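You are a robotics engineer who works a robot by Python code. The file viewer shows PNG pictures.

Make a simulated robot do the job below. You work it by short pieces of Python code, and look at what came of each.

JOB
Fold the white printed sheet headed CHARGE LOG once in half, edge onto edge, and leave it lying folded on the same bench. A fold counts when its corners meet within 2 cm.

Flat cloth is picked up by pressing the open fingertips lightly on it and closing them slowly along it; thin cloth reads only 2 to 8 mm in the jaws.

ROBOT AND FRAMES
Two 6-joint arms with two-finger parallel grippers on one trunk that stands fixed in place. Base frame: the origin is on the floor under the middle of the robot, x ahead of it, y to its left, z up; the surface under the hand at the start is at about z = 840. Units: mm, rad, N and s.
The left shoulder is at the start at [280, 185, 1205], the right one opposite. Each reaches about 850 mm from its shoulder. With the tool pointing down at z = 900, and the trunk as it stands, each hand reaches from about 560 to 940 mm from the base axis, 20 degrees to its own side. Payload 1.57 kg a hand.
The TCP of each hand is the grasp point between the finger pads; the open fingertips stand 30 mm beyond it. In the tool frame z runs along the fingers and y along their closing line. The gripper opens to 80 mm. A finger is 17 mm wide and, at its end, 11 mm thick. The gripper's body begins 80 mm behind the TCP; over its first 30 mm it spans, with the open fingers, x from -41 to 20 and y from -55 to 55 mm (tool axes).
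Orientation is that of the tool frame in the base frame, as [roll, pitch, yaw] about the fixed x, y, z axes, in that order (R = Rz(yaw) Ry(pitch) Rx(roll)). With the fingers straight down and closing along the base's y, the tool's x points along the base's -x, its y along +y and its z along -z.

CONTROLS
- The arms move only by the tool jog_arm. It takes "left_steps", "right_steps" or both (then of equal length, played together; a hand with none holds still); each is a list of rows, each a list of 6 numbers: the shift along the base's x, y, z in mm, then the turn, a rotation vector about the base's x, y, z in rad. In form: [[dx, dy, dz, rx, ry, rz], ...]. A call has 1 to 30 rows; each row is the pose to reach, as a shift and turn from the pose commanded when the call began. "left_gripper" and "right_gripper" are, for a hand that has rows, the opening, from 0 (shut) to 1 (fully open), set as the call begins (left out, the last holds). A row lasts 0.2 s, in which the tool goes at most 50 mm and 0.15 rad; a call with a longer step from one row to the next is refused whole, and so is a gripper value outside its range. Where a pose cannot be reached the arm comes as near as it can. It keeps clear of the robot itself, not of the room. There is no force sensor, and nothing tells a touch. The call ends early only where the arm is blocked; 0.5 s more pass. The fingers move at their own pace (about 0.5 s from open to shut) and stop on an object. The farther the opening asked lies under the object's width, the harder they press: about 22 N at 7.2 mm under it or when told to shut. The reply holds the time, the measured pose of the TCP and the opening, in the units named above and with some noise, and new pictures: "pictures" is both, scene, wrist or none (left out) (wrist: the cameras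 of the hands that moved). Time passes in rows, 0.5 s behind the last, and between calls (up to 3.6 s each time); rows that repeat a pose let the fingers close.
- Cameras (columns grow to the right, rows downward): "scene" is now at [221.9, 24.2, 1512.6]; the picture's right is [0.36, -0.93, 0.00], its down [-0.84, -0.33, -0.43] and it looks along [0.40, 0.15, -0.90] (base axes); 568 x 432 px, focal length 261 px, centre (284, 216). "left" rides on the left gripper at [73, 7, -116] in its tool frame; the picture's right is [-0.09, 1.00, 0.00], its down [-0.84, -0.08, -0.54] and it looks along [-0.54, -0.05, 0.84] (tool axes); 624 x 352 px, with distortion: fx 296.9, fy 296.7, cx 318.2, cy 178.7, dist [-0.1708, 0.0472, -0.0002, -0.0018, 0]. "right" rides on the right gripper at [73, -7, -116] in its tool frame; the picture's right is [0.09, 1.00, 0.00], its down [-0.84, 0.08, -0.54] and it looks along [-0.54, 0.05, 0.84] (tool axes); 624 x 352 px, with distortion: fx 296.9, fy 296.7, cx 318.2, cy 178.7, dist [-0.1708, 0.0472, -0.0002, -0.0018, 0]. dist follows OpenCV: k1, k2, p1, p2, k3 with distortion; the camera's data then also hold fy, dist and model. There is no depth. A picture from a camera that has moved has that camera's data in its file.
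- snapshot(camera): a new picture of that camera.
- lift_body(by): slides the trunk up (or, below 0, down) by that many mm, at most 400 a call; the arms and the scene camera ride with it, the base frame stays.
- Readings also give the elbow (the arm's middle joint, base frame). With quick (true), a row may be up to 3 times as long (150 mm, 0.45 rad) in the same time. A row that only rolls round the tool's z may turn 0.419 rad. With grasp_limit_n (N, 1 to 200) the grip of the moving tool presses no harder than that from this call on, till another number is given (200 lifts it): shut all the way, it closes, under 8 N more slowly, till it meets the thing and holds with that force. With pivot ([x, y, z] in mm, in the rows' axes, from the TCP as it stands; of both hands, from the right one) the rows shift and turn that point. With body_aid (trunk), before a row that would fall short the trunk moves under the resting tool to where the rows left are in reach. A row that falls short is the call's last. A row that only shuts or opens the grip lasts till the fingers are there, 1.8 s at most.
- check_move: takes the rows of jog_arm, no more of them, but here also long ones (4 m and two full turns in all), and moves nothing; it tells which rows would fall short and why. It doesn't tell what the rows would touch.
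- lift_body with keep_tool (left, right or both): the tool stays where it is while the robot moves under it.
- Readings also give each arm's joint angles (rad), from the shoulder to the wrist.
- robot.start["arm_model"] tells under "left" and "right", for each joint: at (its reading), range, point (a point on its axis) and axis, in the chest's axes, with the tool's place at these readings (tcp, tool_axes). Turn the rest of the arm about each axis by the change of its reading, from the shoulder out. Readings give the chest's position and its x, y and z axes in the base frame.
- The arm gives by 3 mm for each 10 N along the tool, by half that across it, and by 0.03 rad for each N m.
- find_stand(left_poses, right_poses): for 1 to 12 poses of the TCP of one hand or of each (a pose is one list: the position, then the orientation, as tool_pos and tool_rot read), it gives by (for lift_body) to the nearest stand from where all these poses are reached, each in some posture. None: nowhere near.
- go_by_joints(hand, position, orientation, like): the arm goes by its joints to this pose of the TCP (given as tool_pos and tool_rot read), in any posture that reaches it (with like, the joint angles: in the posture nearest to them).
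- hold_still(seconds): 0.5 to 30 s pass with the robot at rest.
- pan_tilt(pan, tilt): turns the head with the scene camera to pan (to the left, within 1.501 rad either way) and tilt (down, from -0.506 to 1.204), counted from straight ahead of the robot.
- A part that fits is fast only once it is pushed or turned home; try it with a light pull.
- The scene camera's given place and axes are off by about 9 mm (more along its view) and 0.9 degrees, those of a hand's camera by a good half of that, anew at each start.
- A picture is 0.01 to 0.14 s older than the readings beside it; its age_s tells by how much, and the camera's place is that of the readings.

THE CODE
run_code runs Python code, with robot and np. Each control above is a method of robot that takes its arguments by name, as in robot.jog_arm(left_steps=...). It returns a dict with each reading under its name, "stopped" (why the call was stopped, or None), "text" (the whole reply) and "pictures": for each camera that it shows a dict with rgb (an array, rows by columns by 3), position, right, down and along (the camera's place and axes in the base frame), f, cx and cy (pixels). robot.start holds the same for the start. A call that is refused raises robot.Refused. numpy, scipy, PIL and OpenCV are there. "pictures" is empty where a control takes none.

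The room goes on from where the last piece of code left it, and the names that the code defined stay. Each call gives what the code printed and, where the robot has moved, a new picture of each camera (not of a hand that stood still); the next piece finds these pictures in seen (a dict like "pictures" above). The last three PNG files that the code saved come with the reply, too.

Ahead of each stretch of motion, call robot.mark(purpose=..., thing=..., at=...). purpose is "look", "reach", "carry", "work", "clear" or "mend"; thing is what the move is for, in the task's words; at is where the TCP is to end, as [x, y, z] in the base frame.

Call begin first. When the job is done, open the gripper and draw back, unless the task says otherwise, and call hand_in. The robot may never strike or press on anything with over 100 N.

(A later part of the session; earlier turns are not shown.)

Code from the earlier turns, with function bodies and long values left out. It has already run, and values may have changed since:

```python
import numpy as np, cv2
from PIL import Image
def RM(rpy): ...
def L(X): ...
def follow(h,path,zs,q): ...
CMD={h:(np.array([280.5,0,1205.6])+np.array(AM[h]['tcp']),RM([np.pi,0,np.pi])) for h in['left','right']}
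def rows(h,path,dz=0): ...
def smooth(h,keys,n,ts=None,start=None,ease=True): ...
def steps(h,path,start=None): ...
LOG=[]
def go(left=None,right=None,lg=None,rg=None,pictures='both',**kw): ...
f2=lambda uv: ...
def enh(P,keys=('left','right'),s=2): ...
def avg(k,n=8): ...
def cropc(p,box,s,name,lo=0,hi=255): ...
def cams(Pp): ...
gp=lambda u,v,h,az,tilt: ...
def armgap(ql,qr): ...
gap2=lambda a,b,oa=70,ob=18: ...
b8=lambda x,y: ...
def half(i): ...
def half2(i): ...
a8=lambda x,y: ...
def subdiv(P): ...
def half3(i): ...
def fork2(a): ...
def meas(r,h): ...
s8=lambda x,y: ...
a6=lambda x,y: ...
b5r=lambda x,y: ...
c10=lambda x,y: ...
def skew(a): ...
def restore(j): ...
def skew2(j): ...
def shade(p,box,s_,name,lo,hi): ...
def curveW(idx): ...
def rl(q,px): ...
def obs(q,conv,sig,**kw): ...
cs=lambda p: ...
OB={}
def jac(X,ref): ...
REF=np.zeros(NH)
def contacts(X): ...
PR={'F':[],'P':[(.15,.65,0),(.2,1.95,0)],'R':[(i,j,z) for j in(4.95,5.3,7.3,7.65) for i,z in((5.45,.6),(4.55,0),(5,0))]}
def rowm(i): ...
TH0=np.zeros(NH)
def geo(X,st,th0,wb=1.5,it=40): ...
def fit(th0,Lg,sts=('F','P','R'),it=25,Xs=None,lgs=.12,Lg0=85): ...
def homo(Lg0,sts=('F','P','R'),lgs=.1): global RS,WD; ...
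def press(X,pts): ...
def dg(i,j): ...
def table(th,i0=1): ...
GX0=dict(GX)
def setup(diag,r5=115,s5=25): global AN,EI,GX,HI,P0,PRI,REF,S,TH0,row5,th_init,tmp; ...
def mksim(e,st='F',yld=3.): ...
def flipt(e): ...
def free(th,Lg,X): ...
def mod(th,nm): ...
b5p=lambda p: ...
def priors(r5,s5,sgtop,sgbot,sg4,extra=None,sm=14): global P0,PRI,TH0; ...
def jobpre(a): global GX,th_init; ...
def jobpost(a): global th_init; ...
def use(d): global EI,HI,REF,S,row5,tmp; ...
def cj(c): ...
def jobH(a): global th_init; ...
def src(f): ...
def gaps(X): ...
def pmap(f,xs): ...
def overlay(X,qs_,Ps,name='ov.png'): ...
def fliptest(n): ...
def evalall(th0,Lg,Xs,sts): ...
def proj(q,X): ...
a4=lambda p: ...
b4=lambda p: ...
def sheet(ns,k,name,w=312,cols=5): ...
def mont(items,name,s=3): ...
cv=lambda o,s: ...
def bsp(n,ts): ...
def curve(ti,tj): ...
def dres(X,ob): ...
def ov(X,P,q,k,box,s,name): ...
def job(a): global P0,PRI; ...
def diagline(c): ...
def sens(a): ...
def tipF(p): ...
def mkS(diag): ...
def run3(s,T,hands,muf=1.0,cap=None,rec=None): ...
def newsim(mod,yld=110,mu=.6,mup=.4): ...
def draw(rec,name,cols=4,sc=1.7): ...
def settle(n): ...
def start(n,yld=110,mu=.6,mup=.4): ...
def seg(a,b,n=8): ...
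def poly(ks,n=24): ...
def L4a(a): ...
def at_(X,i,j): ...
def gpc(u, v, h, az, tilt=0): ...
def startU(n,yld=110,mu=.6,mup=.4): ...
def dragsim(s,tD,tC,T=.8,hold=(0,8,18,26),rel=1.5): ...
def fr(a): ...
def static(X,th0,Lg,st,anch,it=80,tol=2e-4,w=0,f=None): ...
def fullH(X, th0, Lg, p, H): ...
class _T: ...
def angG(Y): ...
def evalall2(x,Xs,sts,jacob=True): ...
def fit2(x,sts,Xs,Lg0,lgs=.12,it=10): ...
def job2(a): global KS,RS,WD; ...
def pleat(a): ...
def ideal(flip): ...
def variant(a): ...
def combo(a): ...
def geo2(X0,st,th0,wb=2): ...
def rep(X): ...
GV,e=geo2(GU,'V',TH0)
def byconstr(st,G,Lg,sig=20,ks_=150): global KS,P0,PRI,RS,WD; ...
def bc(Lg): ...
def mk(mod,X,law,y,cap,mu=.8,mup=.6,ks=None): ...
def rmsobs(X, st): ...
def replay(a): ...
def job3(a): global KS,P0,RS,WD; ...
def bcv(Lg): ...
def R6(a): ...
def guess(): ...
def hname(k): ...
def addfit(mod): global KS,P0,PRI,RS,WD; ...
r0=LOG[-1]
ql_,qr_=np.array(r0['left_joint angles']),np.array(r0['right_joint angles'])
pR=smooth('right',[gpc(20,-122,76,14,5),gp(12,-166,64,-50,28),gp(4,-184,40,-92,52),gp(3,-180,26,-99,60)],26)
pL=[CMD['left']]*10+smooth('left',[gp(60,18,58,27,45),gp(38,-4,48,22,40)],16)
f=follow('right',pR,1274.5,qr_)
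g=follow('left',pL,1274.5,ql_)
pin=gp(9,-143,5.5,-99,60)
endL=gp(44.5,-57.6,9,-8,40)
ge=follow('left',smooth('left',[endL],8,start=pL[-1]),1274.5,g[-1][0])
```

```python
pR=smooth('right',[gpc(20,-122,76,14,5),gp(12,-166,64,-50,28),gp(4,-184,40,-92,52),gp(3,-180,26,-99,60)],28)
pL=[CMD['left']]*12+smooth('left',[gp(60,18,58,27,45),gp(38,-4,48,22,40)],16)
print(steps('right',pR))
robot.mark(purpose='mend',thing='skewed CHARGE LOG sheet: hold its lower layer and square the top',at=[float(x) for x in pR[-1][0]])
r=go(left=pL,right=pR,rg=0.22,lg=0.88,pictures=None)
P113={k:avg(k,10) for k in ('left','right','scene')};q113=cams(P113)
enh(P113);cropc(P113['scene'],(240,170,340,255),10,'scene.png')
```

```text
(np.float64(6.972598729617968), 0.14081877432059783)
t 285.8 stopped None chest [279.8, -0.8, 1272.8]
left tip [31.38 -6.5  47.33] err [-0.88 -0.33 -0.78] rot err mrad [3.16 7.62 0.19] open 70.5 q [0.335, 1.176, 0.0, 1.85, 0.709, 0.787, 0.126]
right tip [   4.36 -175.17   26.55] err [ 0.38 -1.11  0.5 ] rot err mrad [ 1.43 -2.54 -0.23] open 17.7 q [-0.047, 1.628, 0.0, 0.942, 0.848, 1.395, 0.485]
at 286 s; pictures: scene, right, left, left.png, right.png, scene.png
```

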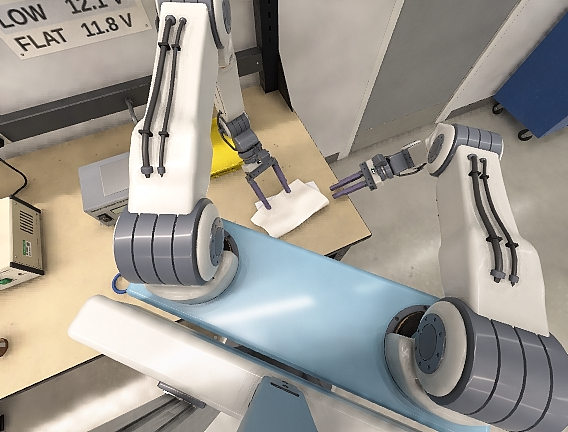

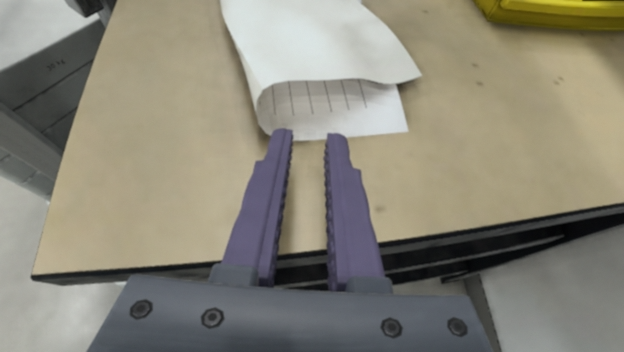

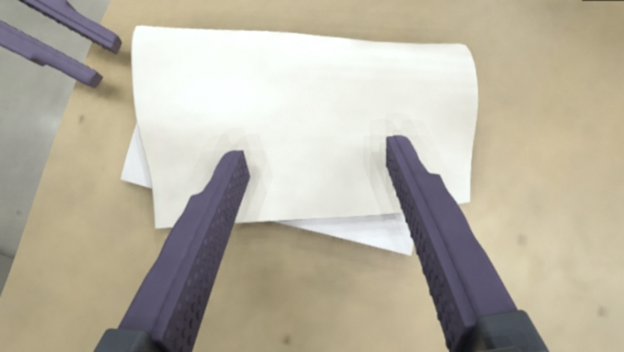

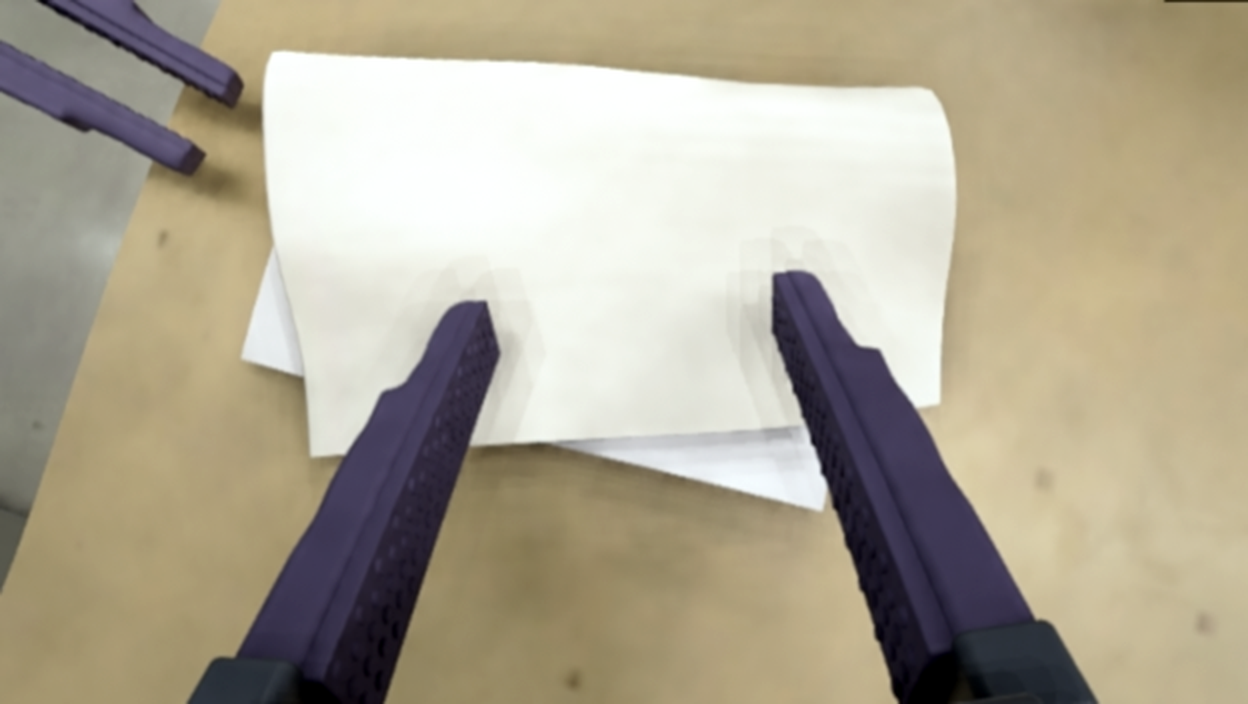

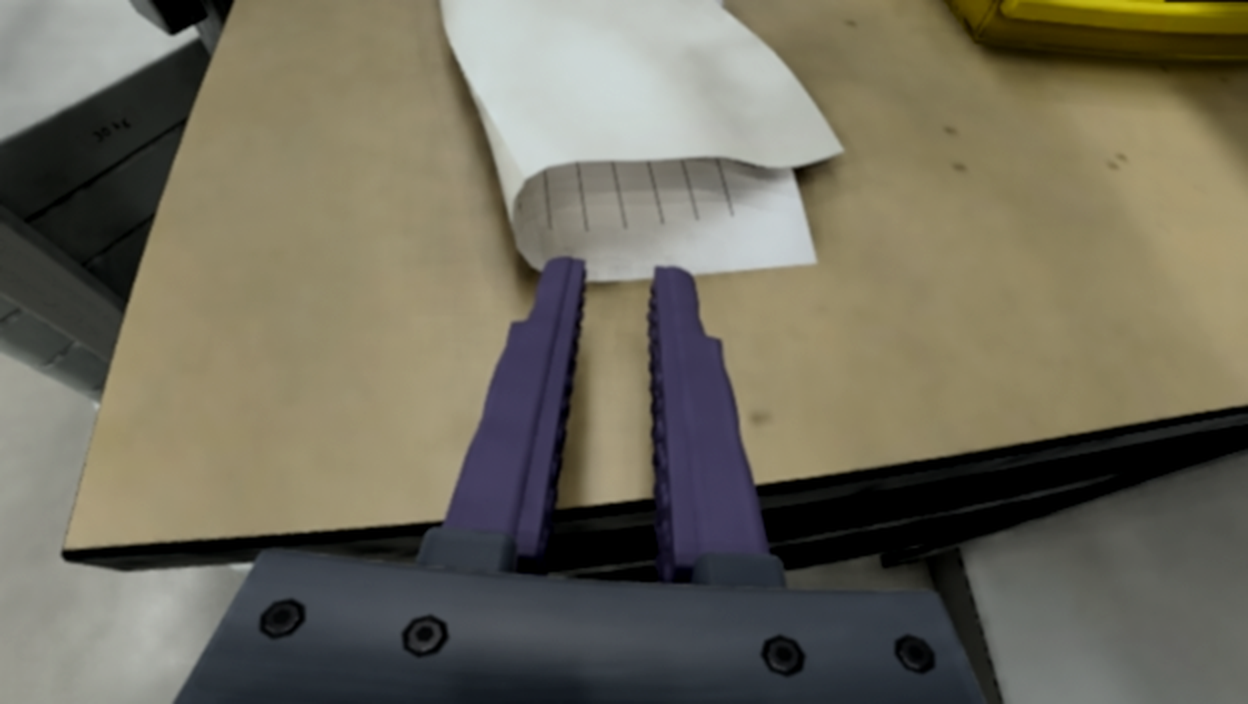

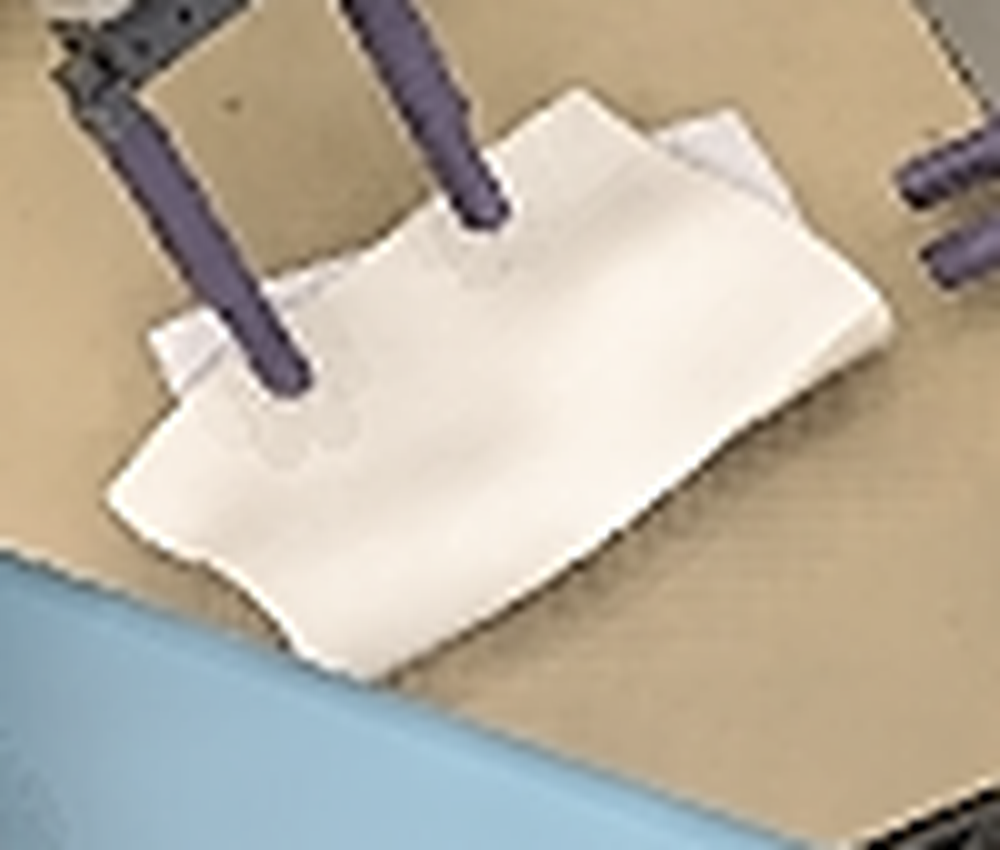

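```python
ql,qr,qs=q113
OB['V']+=obs(ql,f2,1.,B=(241,359),C=(311,457),A=(822,511),D=(940,404),tf=[(480,446),(560,441),(660,435),(780,428)],bf=[(290,373),(600,455),(700,480)],tr=[(300,350),(285,290),(271,220),(264,140),(265,80)],tl=[(942,330),(950,260),(956,190),(950,125)],br=[(258,305),(271,260)],si=[(285,51),(400,56),(500,61),(600,67),(700,77),(800,84),(910,88)])+\
 obs(qr,f2,1.,B=(817,263),C=(845,152),br=[(750,268),(690,275),(620,280),(530,265),(516,240)],tr=[(800,166),(770,168),(720,158),(660,160),(600,161),(560,165),(530,178),(516,200)],bf=[(806,215),(795,175)],tf=[(820,108),(785,63),(750,33),(728,12)],si=[(442,15),(455,58),(480,118),(500,180)])+obs(qs,cs,1.5,C=(578,88))
GV,e=geo(GV,'V',TH0,wb=2,it=80);GX0['V']=GV.copy();print(e);rep(GV)
ov(GV,P113,qr,'right',(200,0,440,160),5,'a.png');ov(GV,P113,ql,'left',(110,10,490,270),4,'b.png')
```

```text
1.0322159103496555
D-A [-44.  30.  -9.] 54  C-B [21. 47. 10.] 53 hmax 45
r2    0   -3   -4   -3    0   -3   -5   -9 |d  -2   2   4   2  -4   0   4  19 |c  -4  -5   0   4   0   0 -11
r3    3    1    0    3    9   14   18   13 |d  -2   2   6   5   6  10  11  11 |c  -1  -4  -3  -2  -4  -5  -5
r4   22   24   26   31   40   45   52   57 |d   5   9  12  20  18  22  19  17 |c  -3  -5  -8 -12 -10 -14 -12
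r5   74   83   91  101   89   98   96   90 |d  22  24  37   0  35  17   7  -8 |c -15 -17 -26   2 -26 -11  -5
r6   54   37    8   -1   -6  -24  -23   -7 |d  -2  -5 -12  27  -9   8  16  30 |c   4  14 -18   7  -7 -12 -22
r7   41   57   46   28   44   42   33   10 |d  18 -29   0  15   5   2  -3  -7 |c -13  24   3 -10  -5  -2   3
r8    8    3    1   -1   -8  -12  -13   -8 |d -36  -2  12  -5  -4  -4   0  10 |c  -8  26   5  -2  -1  -1  -2
r9    0   -3   -8   -6   -8  -11  -20  -26 |d  -7   4  -2  -7  -9 -13   1  14 |c  -5  31   2   0   2   9   4
[[67, 63, 15], [40, 62, 12], [12, 60, 8], [-16, 59, 4], [-43, 57, 0], [-71, 55, 6], [-70, 57, 34], [-46, 67, 43], [-21, 75, 33], [-2, 83, 14], [23, 93, 6]]
[[70, 9, 16], [42, 8, 12], [15, 6, 8], [-13, 5, 4], [-41, 3, 0], [-66, 2, 11], [-52, 7, 34], [-28, 17, 45], [-3, 27, 38], [22, 37, 31], [46, 48, 23]]
[[74, -44, 8], [46, -46, 6], [18, -47, 4], [-9, -49, 1], [-37, -51, 2], [-57, -51, 21], [-35, -42, 36], [-9, -33, 42], [14, -23, 30], [39, -13, 21], [64, -3, 16]]
[[77, -97, 10], [50, -99, 8], [22, -101, 5], [-6, -103, 1], [-33, -104, 7], [-42, -101, 33], [-16, -92, 31], [10, -83, 38], [32, -73, 24], [57, -63, 17], [83, -53, 19]]
[[81, -150, 0], [53, -152, 0], [25, -155, 1], [-2, -157, 5], [-27, -157, 18], [-25, -150, 45], [2, -141, 43], [28, -133, 35], [52, -124, 23], [77, -114, 13], [103, -103, 10]]
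at 286 s; pictures: a.png, b.png
```

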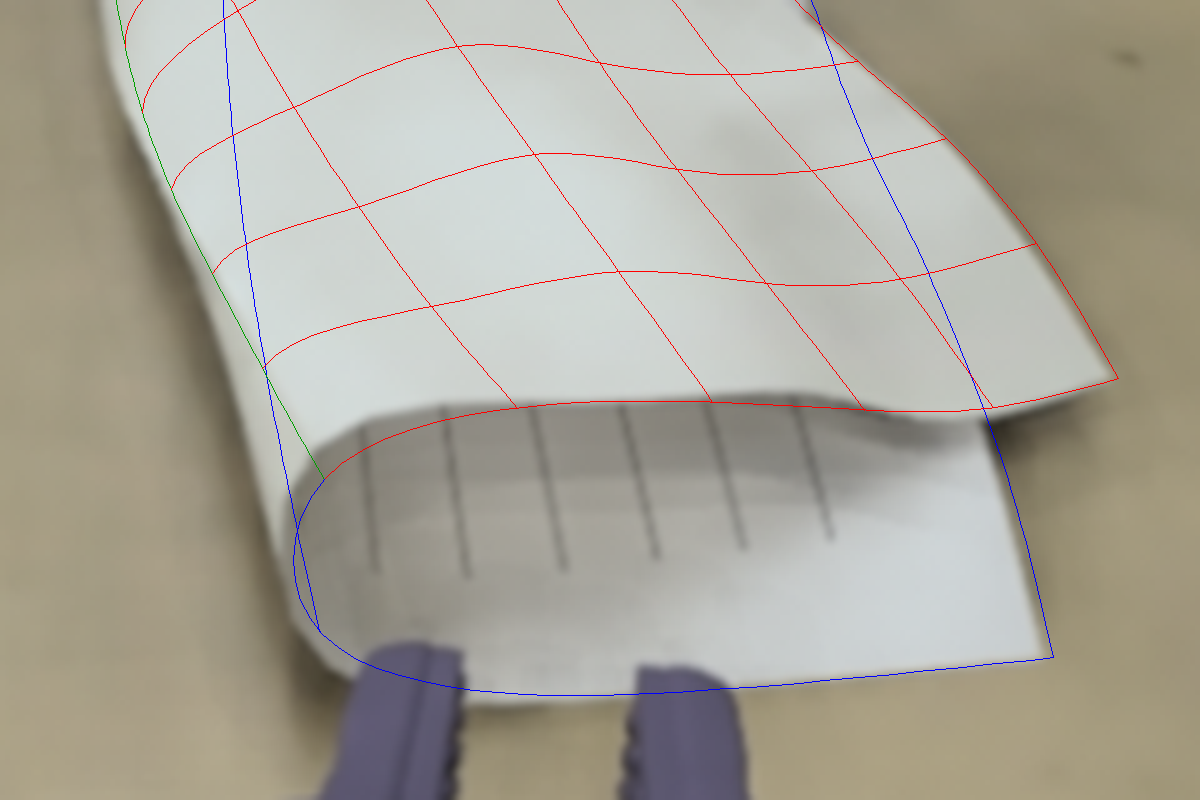

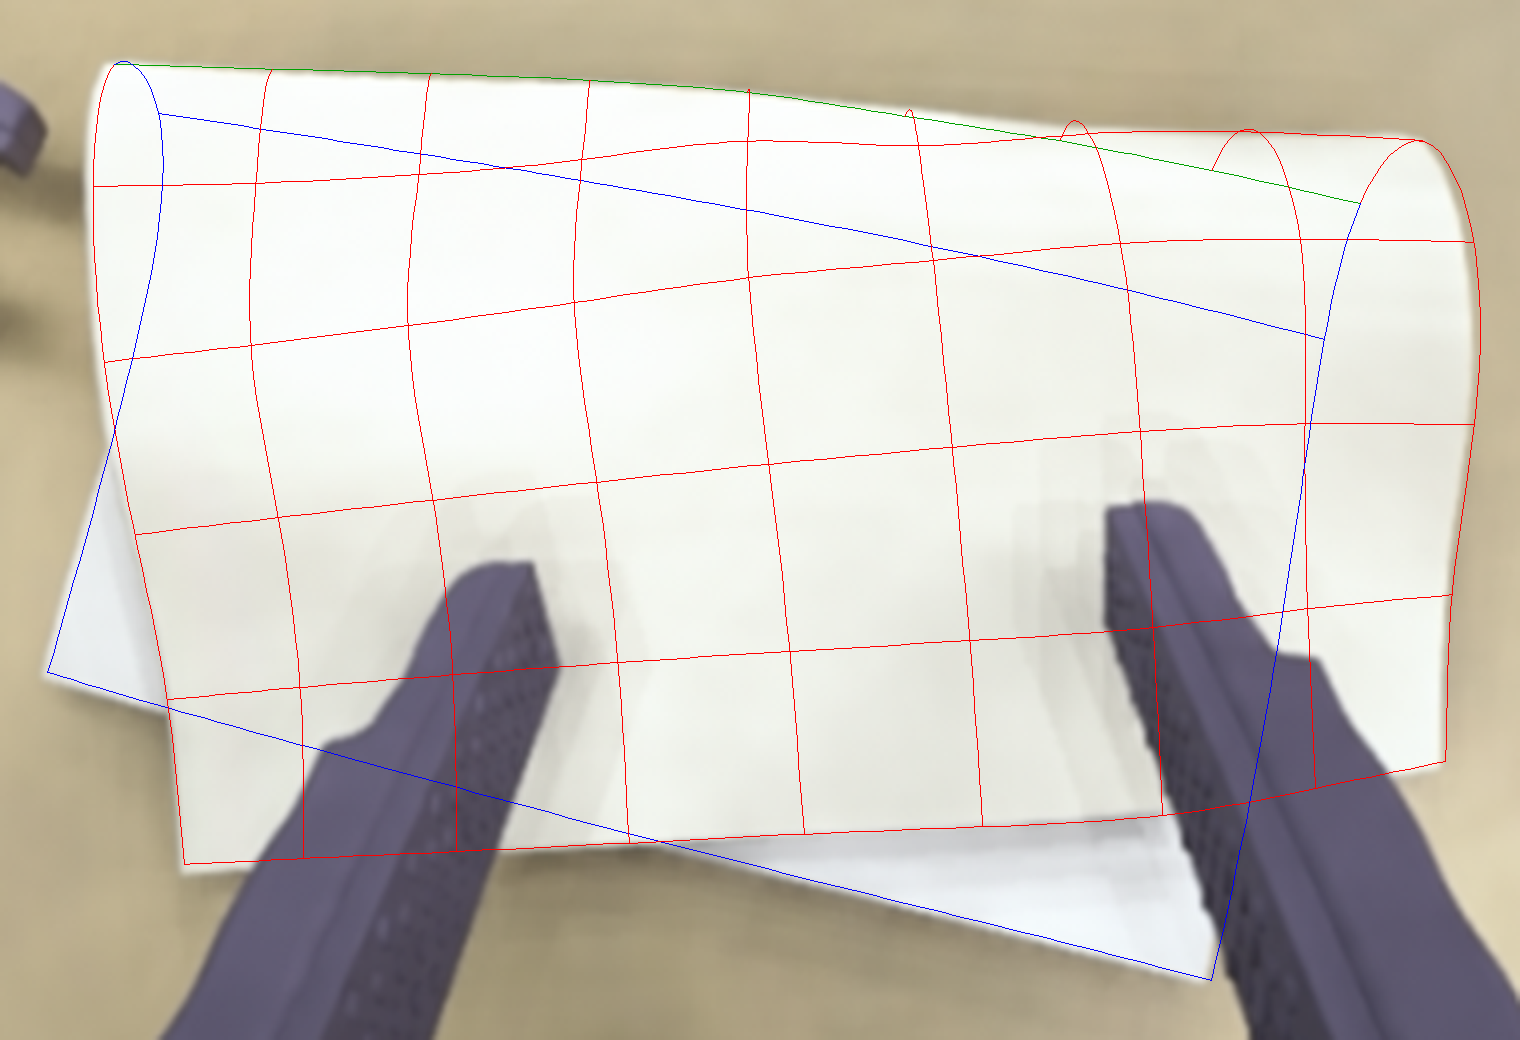

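```python
pin=gp(9,-142,5.5,-99,60)
pR=smooth('right',[gp(7,-160,19,-99,60),gp(9,-146,13,-99,60),pin],8)
pL=[CMD['left']]*2+smooth('left',[gp(37,-4,30,22,40),gp(36,-4.5,13,22,40)],8)
pL+=smooth('left',[gp(37,-8,9.6,20,40),gp(42,-20,9.3,12.5,40),gp(46,-34.5,9.3,4,40)],12,start=pL[-1])
pR+=[pin]*(len(pL)-len(pR))
print(steps('right',pR),steps('left',pL),min(gap2(a,b,70,18) for a,b in zip(pL,pR)))
robot.mark(purpose='mend',thing='top layer of the CHARGE LOG sheet, edge onto edge',at=[float(x) for x in pL[-1][0]])
r=go(left=pL,right=pR,pictures=None)
P114={k:avg(k,10) for k in ('left','right','scene')};q114=cams(P114)
enh(P114);cropc(P114['scene'],(240,170,340,255),10,'scene.png')
```

```text
(np.float64(7.480130288088707), 2.0742030568118435e-16) (np.float64(5.4093573279532245), 0.03354216758485453) 53.19221664351123
t 290.6 stopped None chest [279.6, -0.8, 1272.8]
left tip [ 38.49 -36.15   9.8 ] err [-1.53 -1.38  0.52] rot err mrad [ 7.42 -0.59  1.09] open 70.5 q [0.187, 1.333, 0.0, 1.543, 0.494, 0.922, 0.206]
right tip [  10.45 -137.04    8.3 ] err [ 0.38 -1.    2.7 ] rot err mrad [ 3.25 -3.84 -2.96] open 17.7 q [-0.11, 1.646, 0.0, 1.002, 0.915, 1.325, 0.445]
at 291 s; pictures: scene, right, left, left.png, right.png, scene.png
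```

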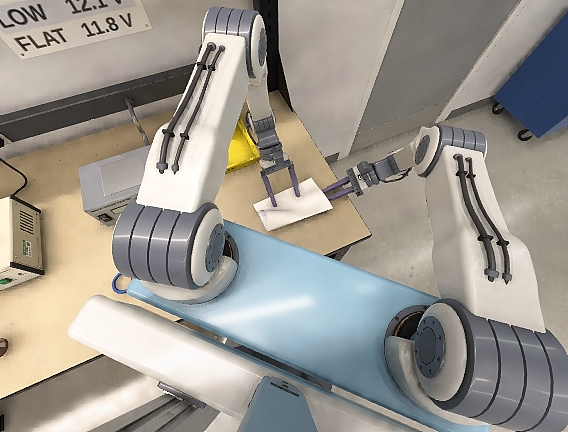

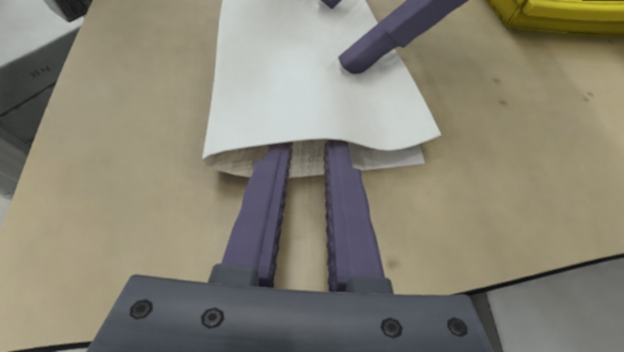

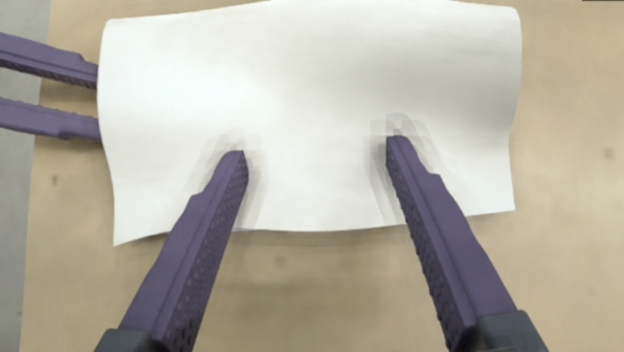

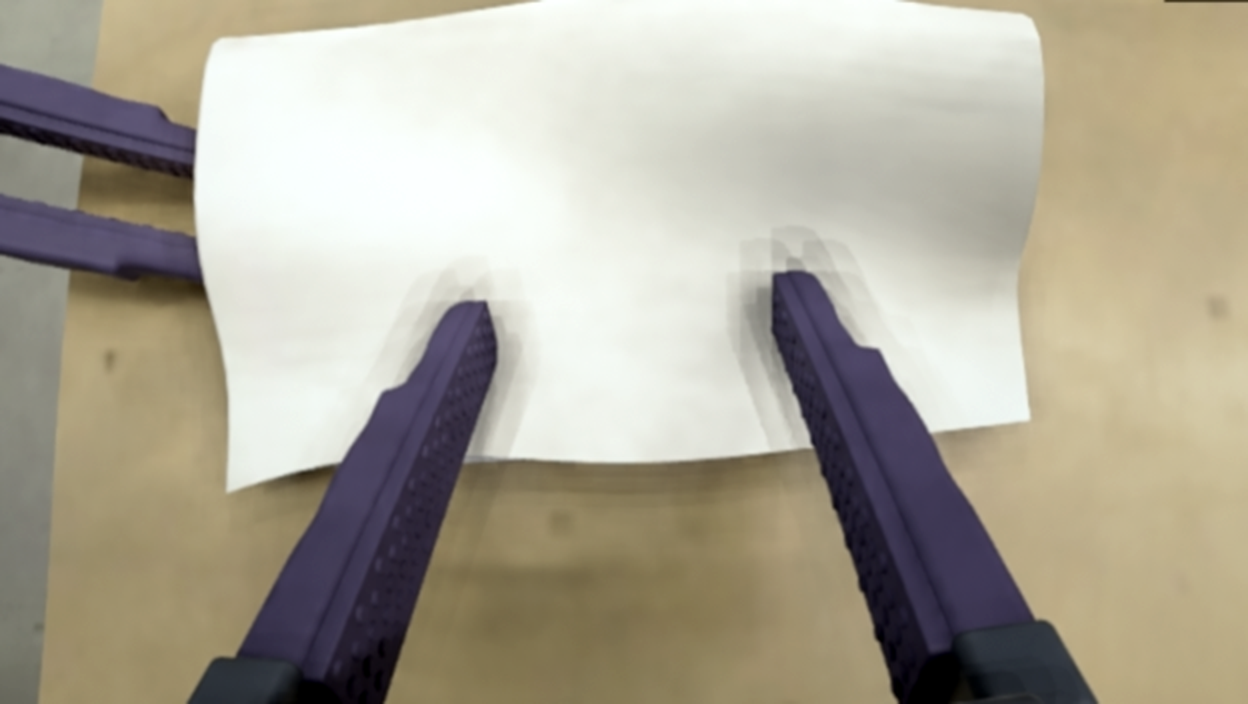

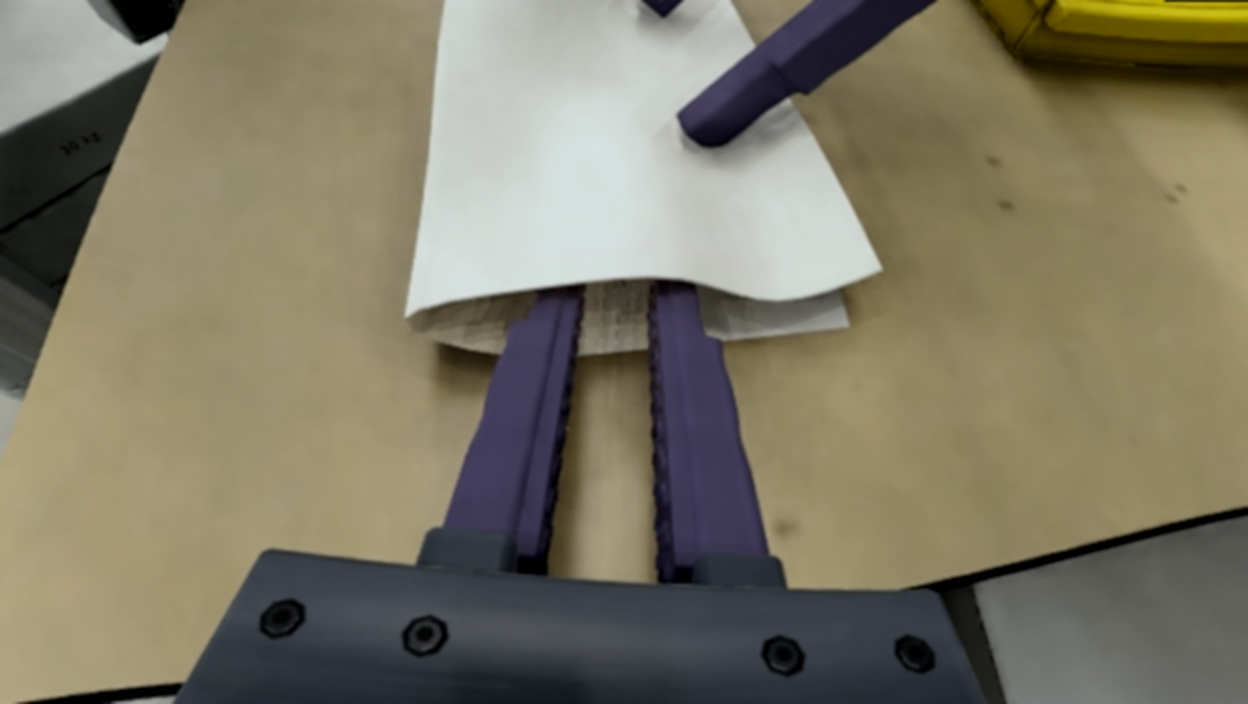

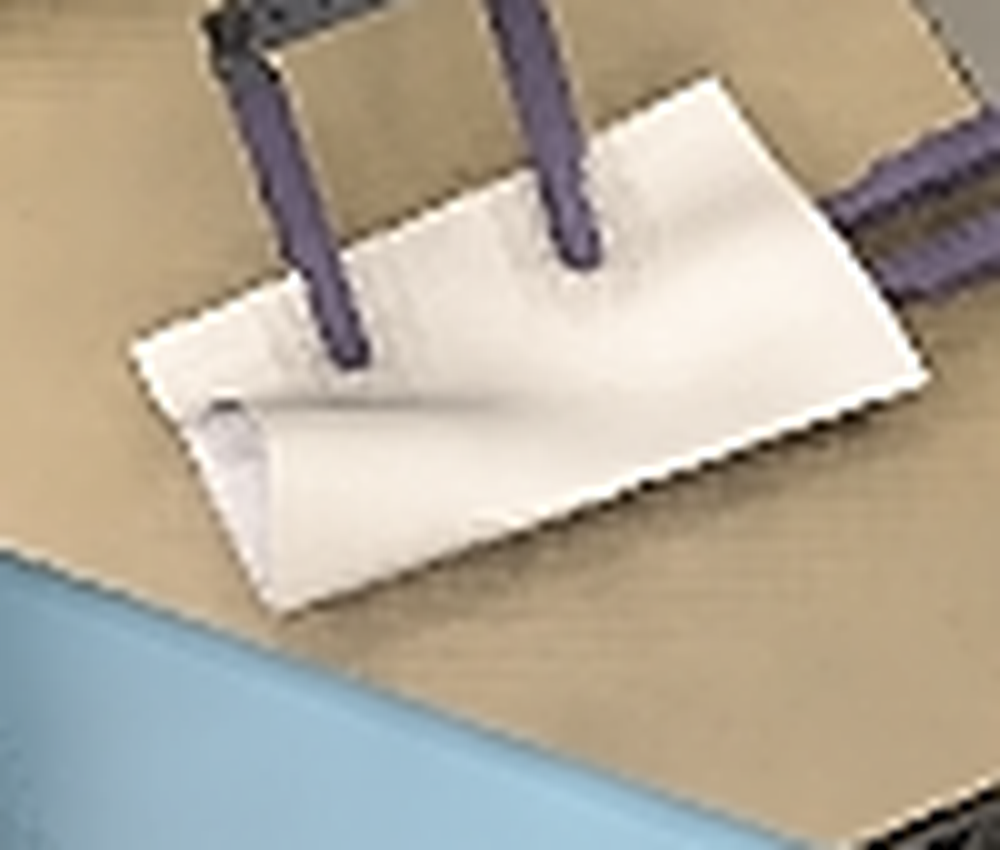

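```python
ql,qr,qs=q114
OB['X']=obs(ql,f2,1.,C=(227,492),D=(1029,420),tf=[(280,477),(330,465),(500,457),(560,461),(640,462),(720,458),(800,450),(940,431),(990,425)],tr=[(229,420),(222,350),(205,285),(195,210),(200,120),(208,60)],tl=[(1022,360),(1018,290),(1030,220),(1042,130),(1042,60),(1032,20)],si=[(230,37),(320,30),(420,20),(520,3),(920,4),(1010,12)],bf=[(480,462)])+\
 obs(qr,f2,1.,C=(882,270),B=(849,326),tr=[(830,291),(780,301),(740,295),(690,282),(650,278),(580,284),(500,293),(440,304),(408,317)],br=[(780,334),(730,340),(640,351),(590,355),(490,352),(450,344),(420,333)],tf=[(850,205),(815,138),(750,35)],bf=[(843,300)],si=[(410,290),(422,200),(433,100),(442,10)])+\
 obs(qs,cs,1.5,D=(132,348),C=(715,75),tf=[(220,305),(400,228),(500,182),(620,122)],tl=[(165,390),(195,420),(220,402),(255,412),(272,470),(272,550)],bl=[(200,470),(240,550),(272,605)],tr=[(770,145),(830,220),(890,310),(925,370)],si=[(300,607),(450,555),(600,497),(750,440),(900,388)])
PR['X']=[(2.1,7.5,0),(3.1,7.4,0),(1.1,2.1,1),(1,5.1,1)]
def guess(G,tg,T=1.):
    s=mk(('b',jac(G,REF)[0]*.6,70),G,'l',60,170,.2,.2,ks=100)
    idx=list(tg);a0=s.X[idx].copy();a1=np.array([tg[i] for i in idx],float)
    s.run(T,pins=lambda a:(idx,a0+(a1-a0)*min(1,a*1.3)));return s.X
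X0=guess(GV,{0:(67,63,2),8:(81,-150,0),98:(90,-148,18),90:(66,66,10),26:(25,-155,0),83:(42,10,3),86:(47,-72,3)})
GXX,e=geo2(X0,'X',TH0,wb=1.5);print(e);rep(GXX)
ov(GXX,P114,qr,'right',(190,0,450,190),5,'a.png');ov(GXX,P114,ql,'left',(80,0,540,260),3,'b.png');ov(GXX,P114,qs,'scene',(240,170,340,255),10,'c.png')
```

```text
0.857343953438165
D-A [1. 2. 9.] 9  C-B [ 5.  8. 18.] 20 hmax 59
r2    3    2    1    1    2    3    3    1 |d  -1  -1   0   0   0  -1  -1   1 |c   1   0   0   0   1   0   0
r3   25   21   17   14   13   12   12   15 |d  -7  -5  -4  -2  -2   0   4   5 |c   6   4   2   2   1  -1  -2
r4   95   83   73   64   55   46   34   29 |d -22 -18 -16 -14 -13 -14  -1  -1 |c  16  14  12  10  10  11   3
r5   31   54   75   94  112  132  155  152 |d  16  14  13  13  15  33  -4 -34 |c  -8  -8  -8  -8 -11 -33   1
r6   38   40   41   43   48   10   -1    5 |d  17  15  15  23 -24 -19 -26   1 |c -11 -10 -10 -15  30 -23  -5
r7   67   55   38   10   -2   13    4    2 |d  -3 -10 -17 -39   3 -39  -1  20 |c   3   8  19  -4  14 -14  -3
r8  -24  -32  -34  -20  -26   -5    0    2 |d -21 -20 -19  -5  -8   6  23   6 |c  12  11   3   3  -9 -20  -5
r9  -29  -22  -13  -11  -16  -40  -50  -64 |d -10  -5  -3 -15 -28   7 -13  42 |c   4   0   1   8  17  -9   9
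[[66, 64, 1], [39, 63, 0], [11, 61, 0], [-17, 59, 1], [-42, 57, 13], [-30, 55, 38], [-12, 50, 59], [16, 47, 59], [22, 57, 33], [40, 63, 13], [67, 67, 10]]
[[70, 10, 1], [42, 9, 1], [14, 7, 0], [-14, 5, 0], [-41, 4, 8], [-42, 2, 36], [-17, -2, 49], [9, -2, 39], [19, 6, 15], [45, 10, 5], [73, 13, 7]]
[[73, -43, 1], [45, -45, 0], [17, -47, 0], [-11, -48, 0], [-38, -50, 6], [-49, -51, 32], [-21, -54, 37], [-2, -50, 17], [22, -46, 4], [50, -43, 2], [76, -41, 10]]
[[76, -97, 2], [48, -99, 2], [20, -101, 0], [-7, -102, 0], [-35, -104, 5], [-53, -104, 26], [-27, -103, 16], [-1, -102, 7], [27, -99, 5], [55, -97, 4], [78, -93, 18]]
[[79, -151, 0], [51, -153, 1], [23, -155, 0], [-5, -156, 0], [-31, -158, 8], [-51, -158, 29], [-23, -153, 31], [5, -150, 30], [32, -150, 23], [58, -150, 12], [85, -144, 17]]
at 291 s; pictures: a.png, b.png, c.png
```

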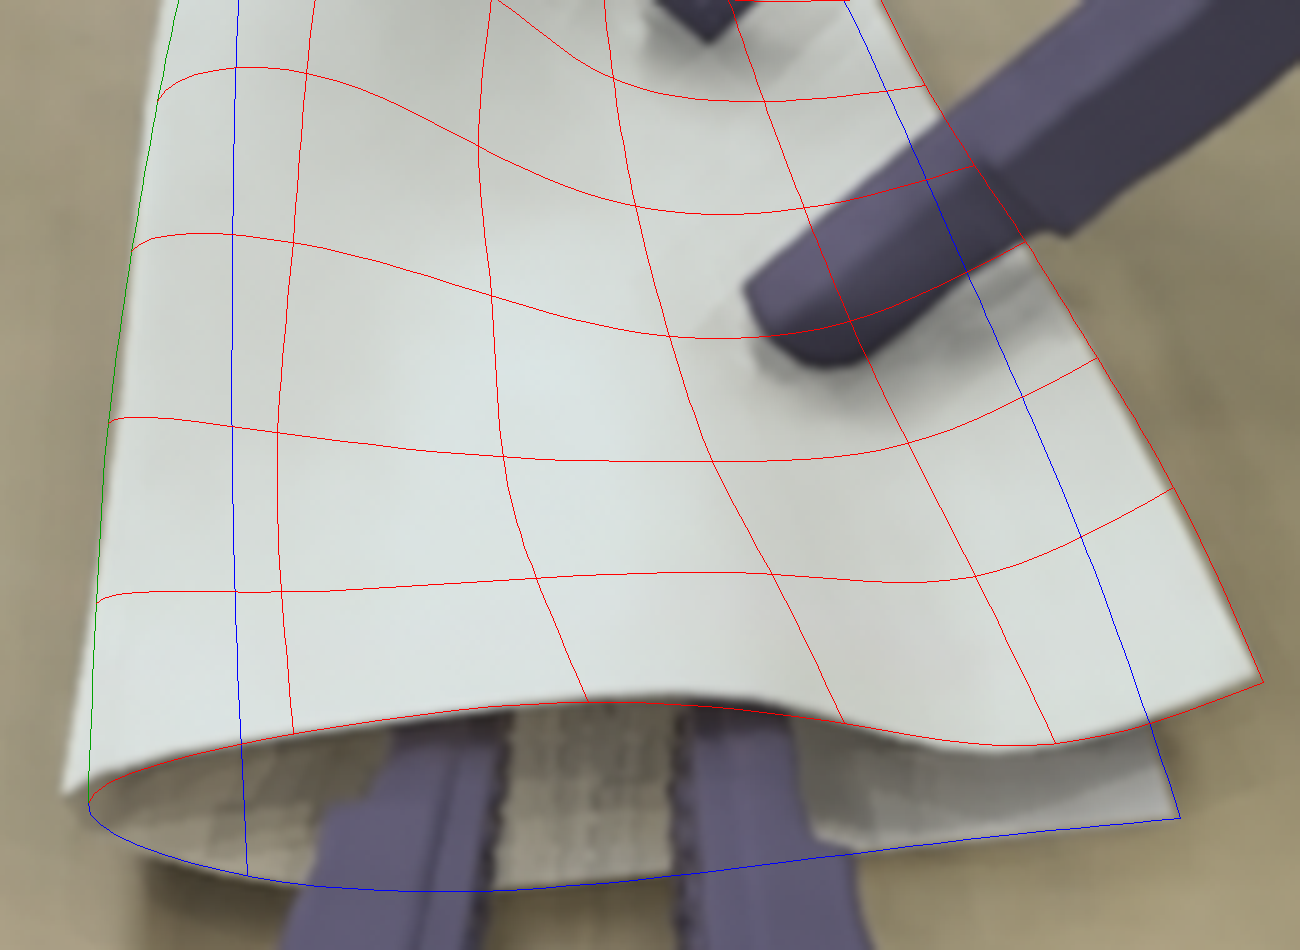

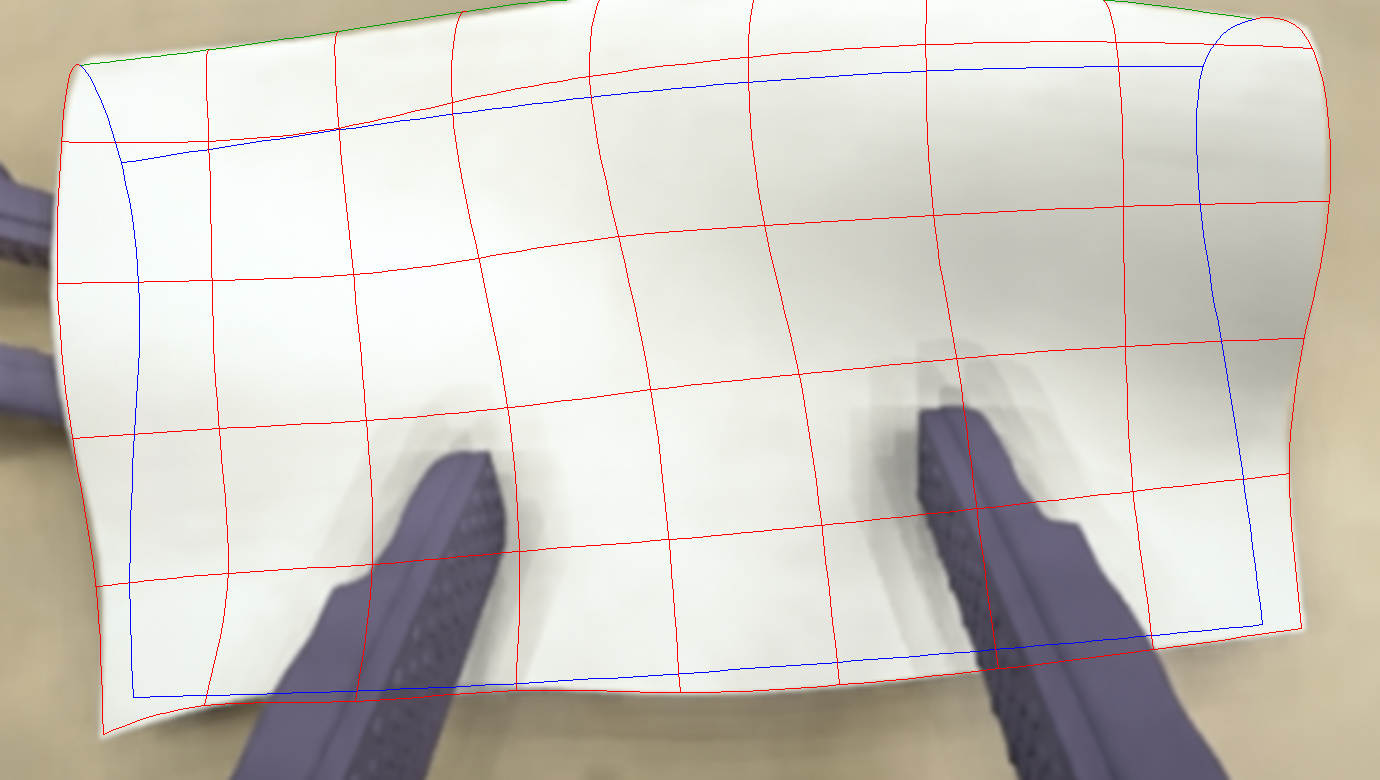

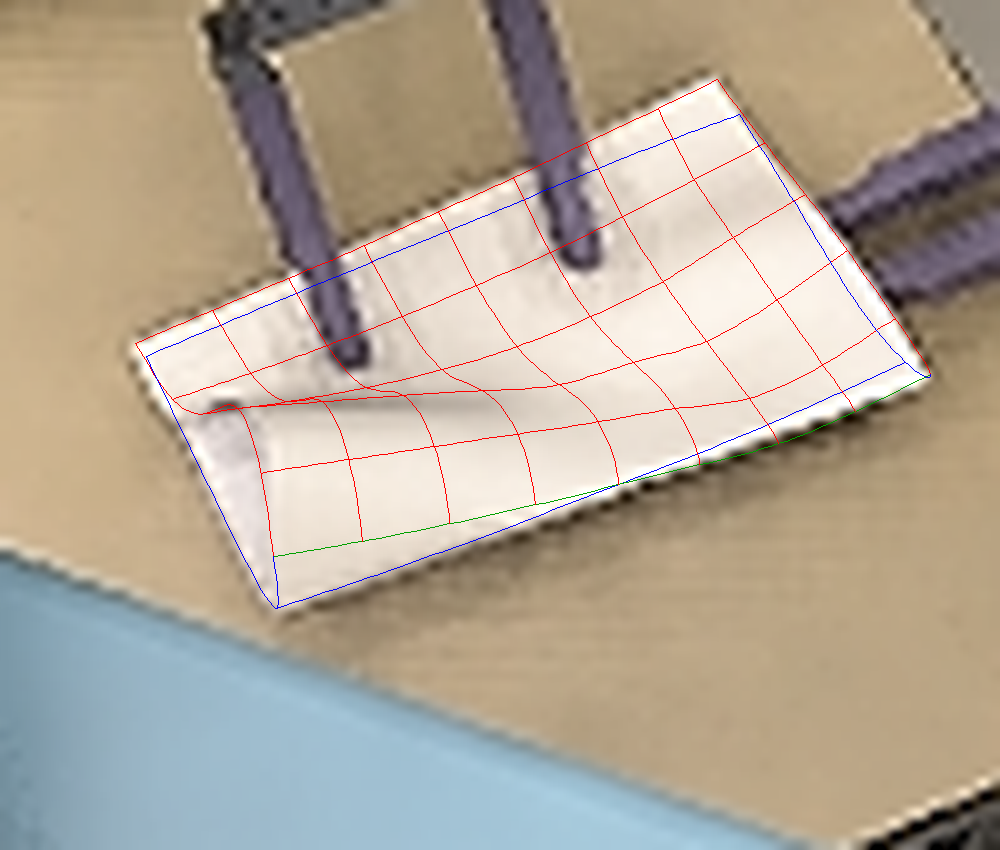

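```python
hold=gp(42.5,-36,5.9,2.5,40)
pL=smooth('left',[gp(43,-36,9.0,2.6,40),hold],5)
pR=[CMD['right']]*4+smooth('right',[gp(8.5,-146,10.5,-99,60),gp(6,-166,20,-99,60),gp(0,-186,38,-90,52),gp(-20,-165,58,-45,26),gp(-34,-122,52,-3,10),gp(-38,-111,40,4,9)],26,ts=[0,.06,.17,.32,.62,.9,1])
pL+=[hold]*(len(pR)-len(pL))
r0=LOG[-1];ql_,qr_=np.array(r0['left_joint angles']),np.array(r0['right_joint angles'])
f=follow('right',pR,1274.5,qr_);g=follow('left',pL,1274.5,ql_)
print(steps('right',pR),steps('left',pL),max(x[1] for x in f),[round(gap2(a,b,70,52)) for a,b in zip(pL,pR)],min(armgap(a[0],b[0]) for a,b in zip(g,f)))
print(gap2(hold,gp(-49.5,-111,3.7,4,9),70,52))
```

```text
(np.float64(9.111636908939076), 0.1638878377203776) (np.float64(2.2329783824879925), 0.00900275468779458) 1.5854301043046424e-11 [54, 53, 53, 53, 54, 56, 59, 64, 71, 76, 82, 86, 88, 86, 82, 78, 75, 74, 73, 70, 62, 55, 44, 32, 22, 22, 25, 29, 30, 31] 199.16416665813404
37.2219365484943
at 291 s; pictures: none, as the robot has not moved
```

```python
import inspect, time
P115={k:avg(k,10) for k in ('scene','left','right')}
q115=cams(P115)
cropc(P115['scene'],(240,170,340,255),10,'scene.png')
print(CMD)
```

```text
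{'left': (array([611.87, 162.66, 872.58]), array([[-0.52, -0.73, -0.44],
       [-0.56,  0.68, -0.47],
       [ 0.64, -0.  , -0.77]])), 'right': (array([660.64,  32.67, 860.8 ]), array([[-0.28,  0.83, -0.49],
       [ 0.41,  0.56,  0.72],
       [ 0.87,  0.  , -0.5 ]]))}
at 291 s; pictures: scene.png
```

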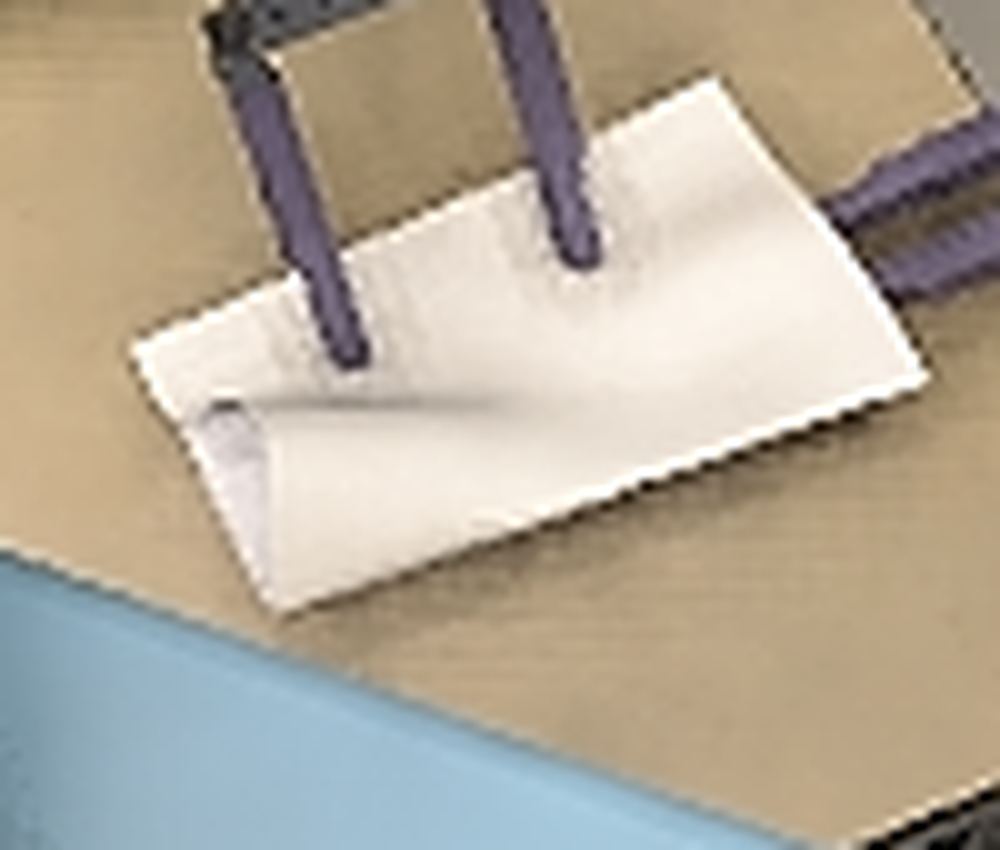

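```python
for k in ('left','right'):
    Image.fromarray(P115[k]['rgb']).resize((1248,704),Image.LANCZOS).save(k+'.png')
rep(GXX)
```

```text
D-A [1. 2. 9.] 9  C-B [ 5.  8. 18.] 20 hmax 59
r2    3    2    1    1    2    3    3    1 |d  -1  -1   0   0   0  -1  -1   1 |c   1   0   0   0   1   0   0
r3   25   21   17   14   13   12   12   15 |d  -7  -5  -4  -2  -2   0   4   5 |c   6   4   2   2   1  -1  -2
r4   95   83   73   64   55   46   34   29 |d -22 -18 -16 -14 -13 -14  -1  -1 |c  16  14  12  10  10  11   3
r5   31   54   75   94  112  132  155  152 |d  16  14  13  13  15  33  -4 -34 |c  -8  -8  -8  -8 -11 -33   1
r6   38   40   41   43   48   10   -1    5 |d  17  15  15  23 -24 -19 -26   1 |c -11 -10 -10 -15  30 -23  -5
r7   67   55   38   10   -2   13    4    2 |d  -3 -10 -17 -39   3 -39  -1  20 |c   3   8  19  -4  14 -14  -3
r8  -24  -32  -34  -20  -26   -5    0    2 |d -21 -20 -19  -5  -8   6  23   6 |c  12  11   3   3  -9 -20  -5
r9  -29  -22  -13  -11  -16  -40  -50  -64 |d -10  -5  -3 -15 -28   7 -13  42 |c   4   0   1   8  17  -9   9
[[66, 64, 1], [39, 63, 0], [11, 61, 0], [-17, 59, 1], [-42, 57, 13], [-30, 55, 38], [-12, 50, 59], [16, 47, 59], [22, 57, 33], [40, 63, 13], [67, 67, 10]]
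[[70, 10, 1], [42, 9, 1], [14, 7, 0], [-14, 5, 0], [-41, 4, 8], [-42, 2, 36], [-17, -2, 49], [9, -2, 39], [19, 6, 15], [45, 10, 5], [73, 13, 7]]
[[73, -43, 1], [45, -45, 0], [17, -47, 0], [-11, -48, 0], [-38, -50, 6], [-49, -51, 32], [-21, -54, 37], [-2, -50, 17], [22, -46, 4], [50, -43, 2], [76, -41, 10]]
[[76, -97, 2], [48, -99, 2], [20, -101, 0], [-7, -102, 0], [-35, -104, 5], [-53, -104, 26], [-27, -103, 16], [-1, -102, 7], [27, -99, 5], [55, -97, 4], [78, -93, 18]]
[[79, -151, 0], [51, -153, 1], [23, -155, 0], [-5, -156, 0], [-31, -158, 8], [-51, -158, 29], [-23, -153, 31], [5, -150, 30], [32, -150, 23], [58, -150, 12], [85, -144, 17]]
at 291 s; pictures: left.png, right.png
```

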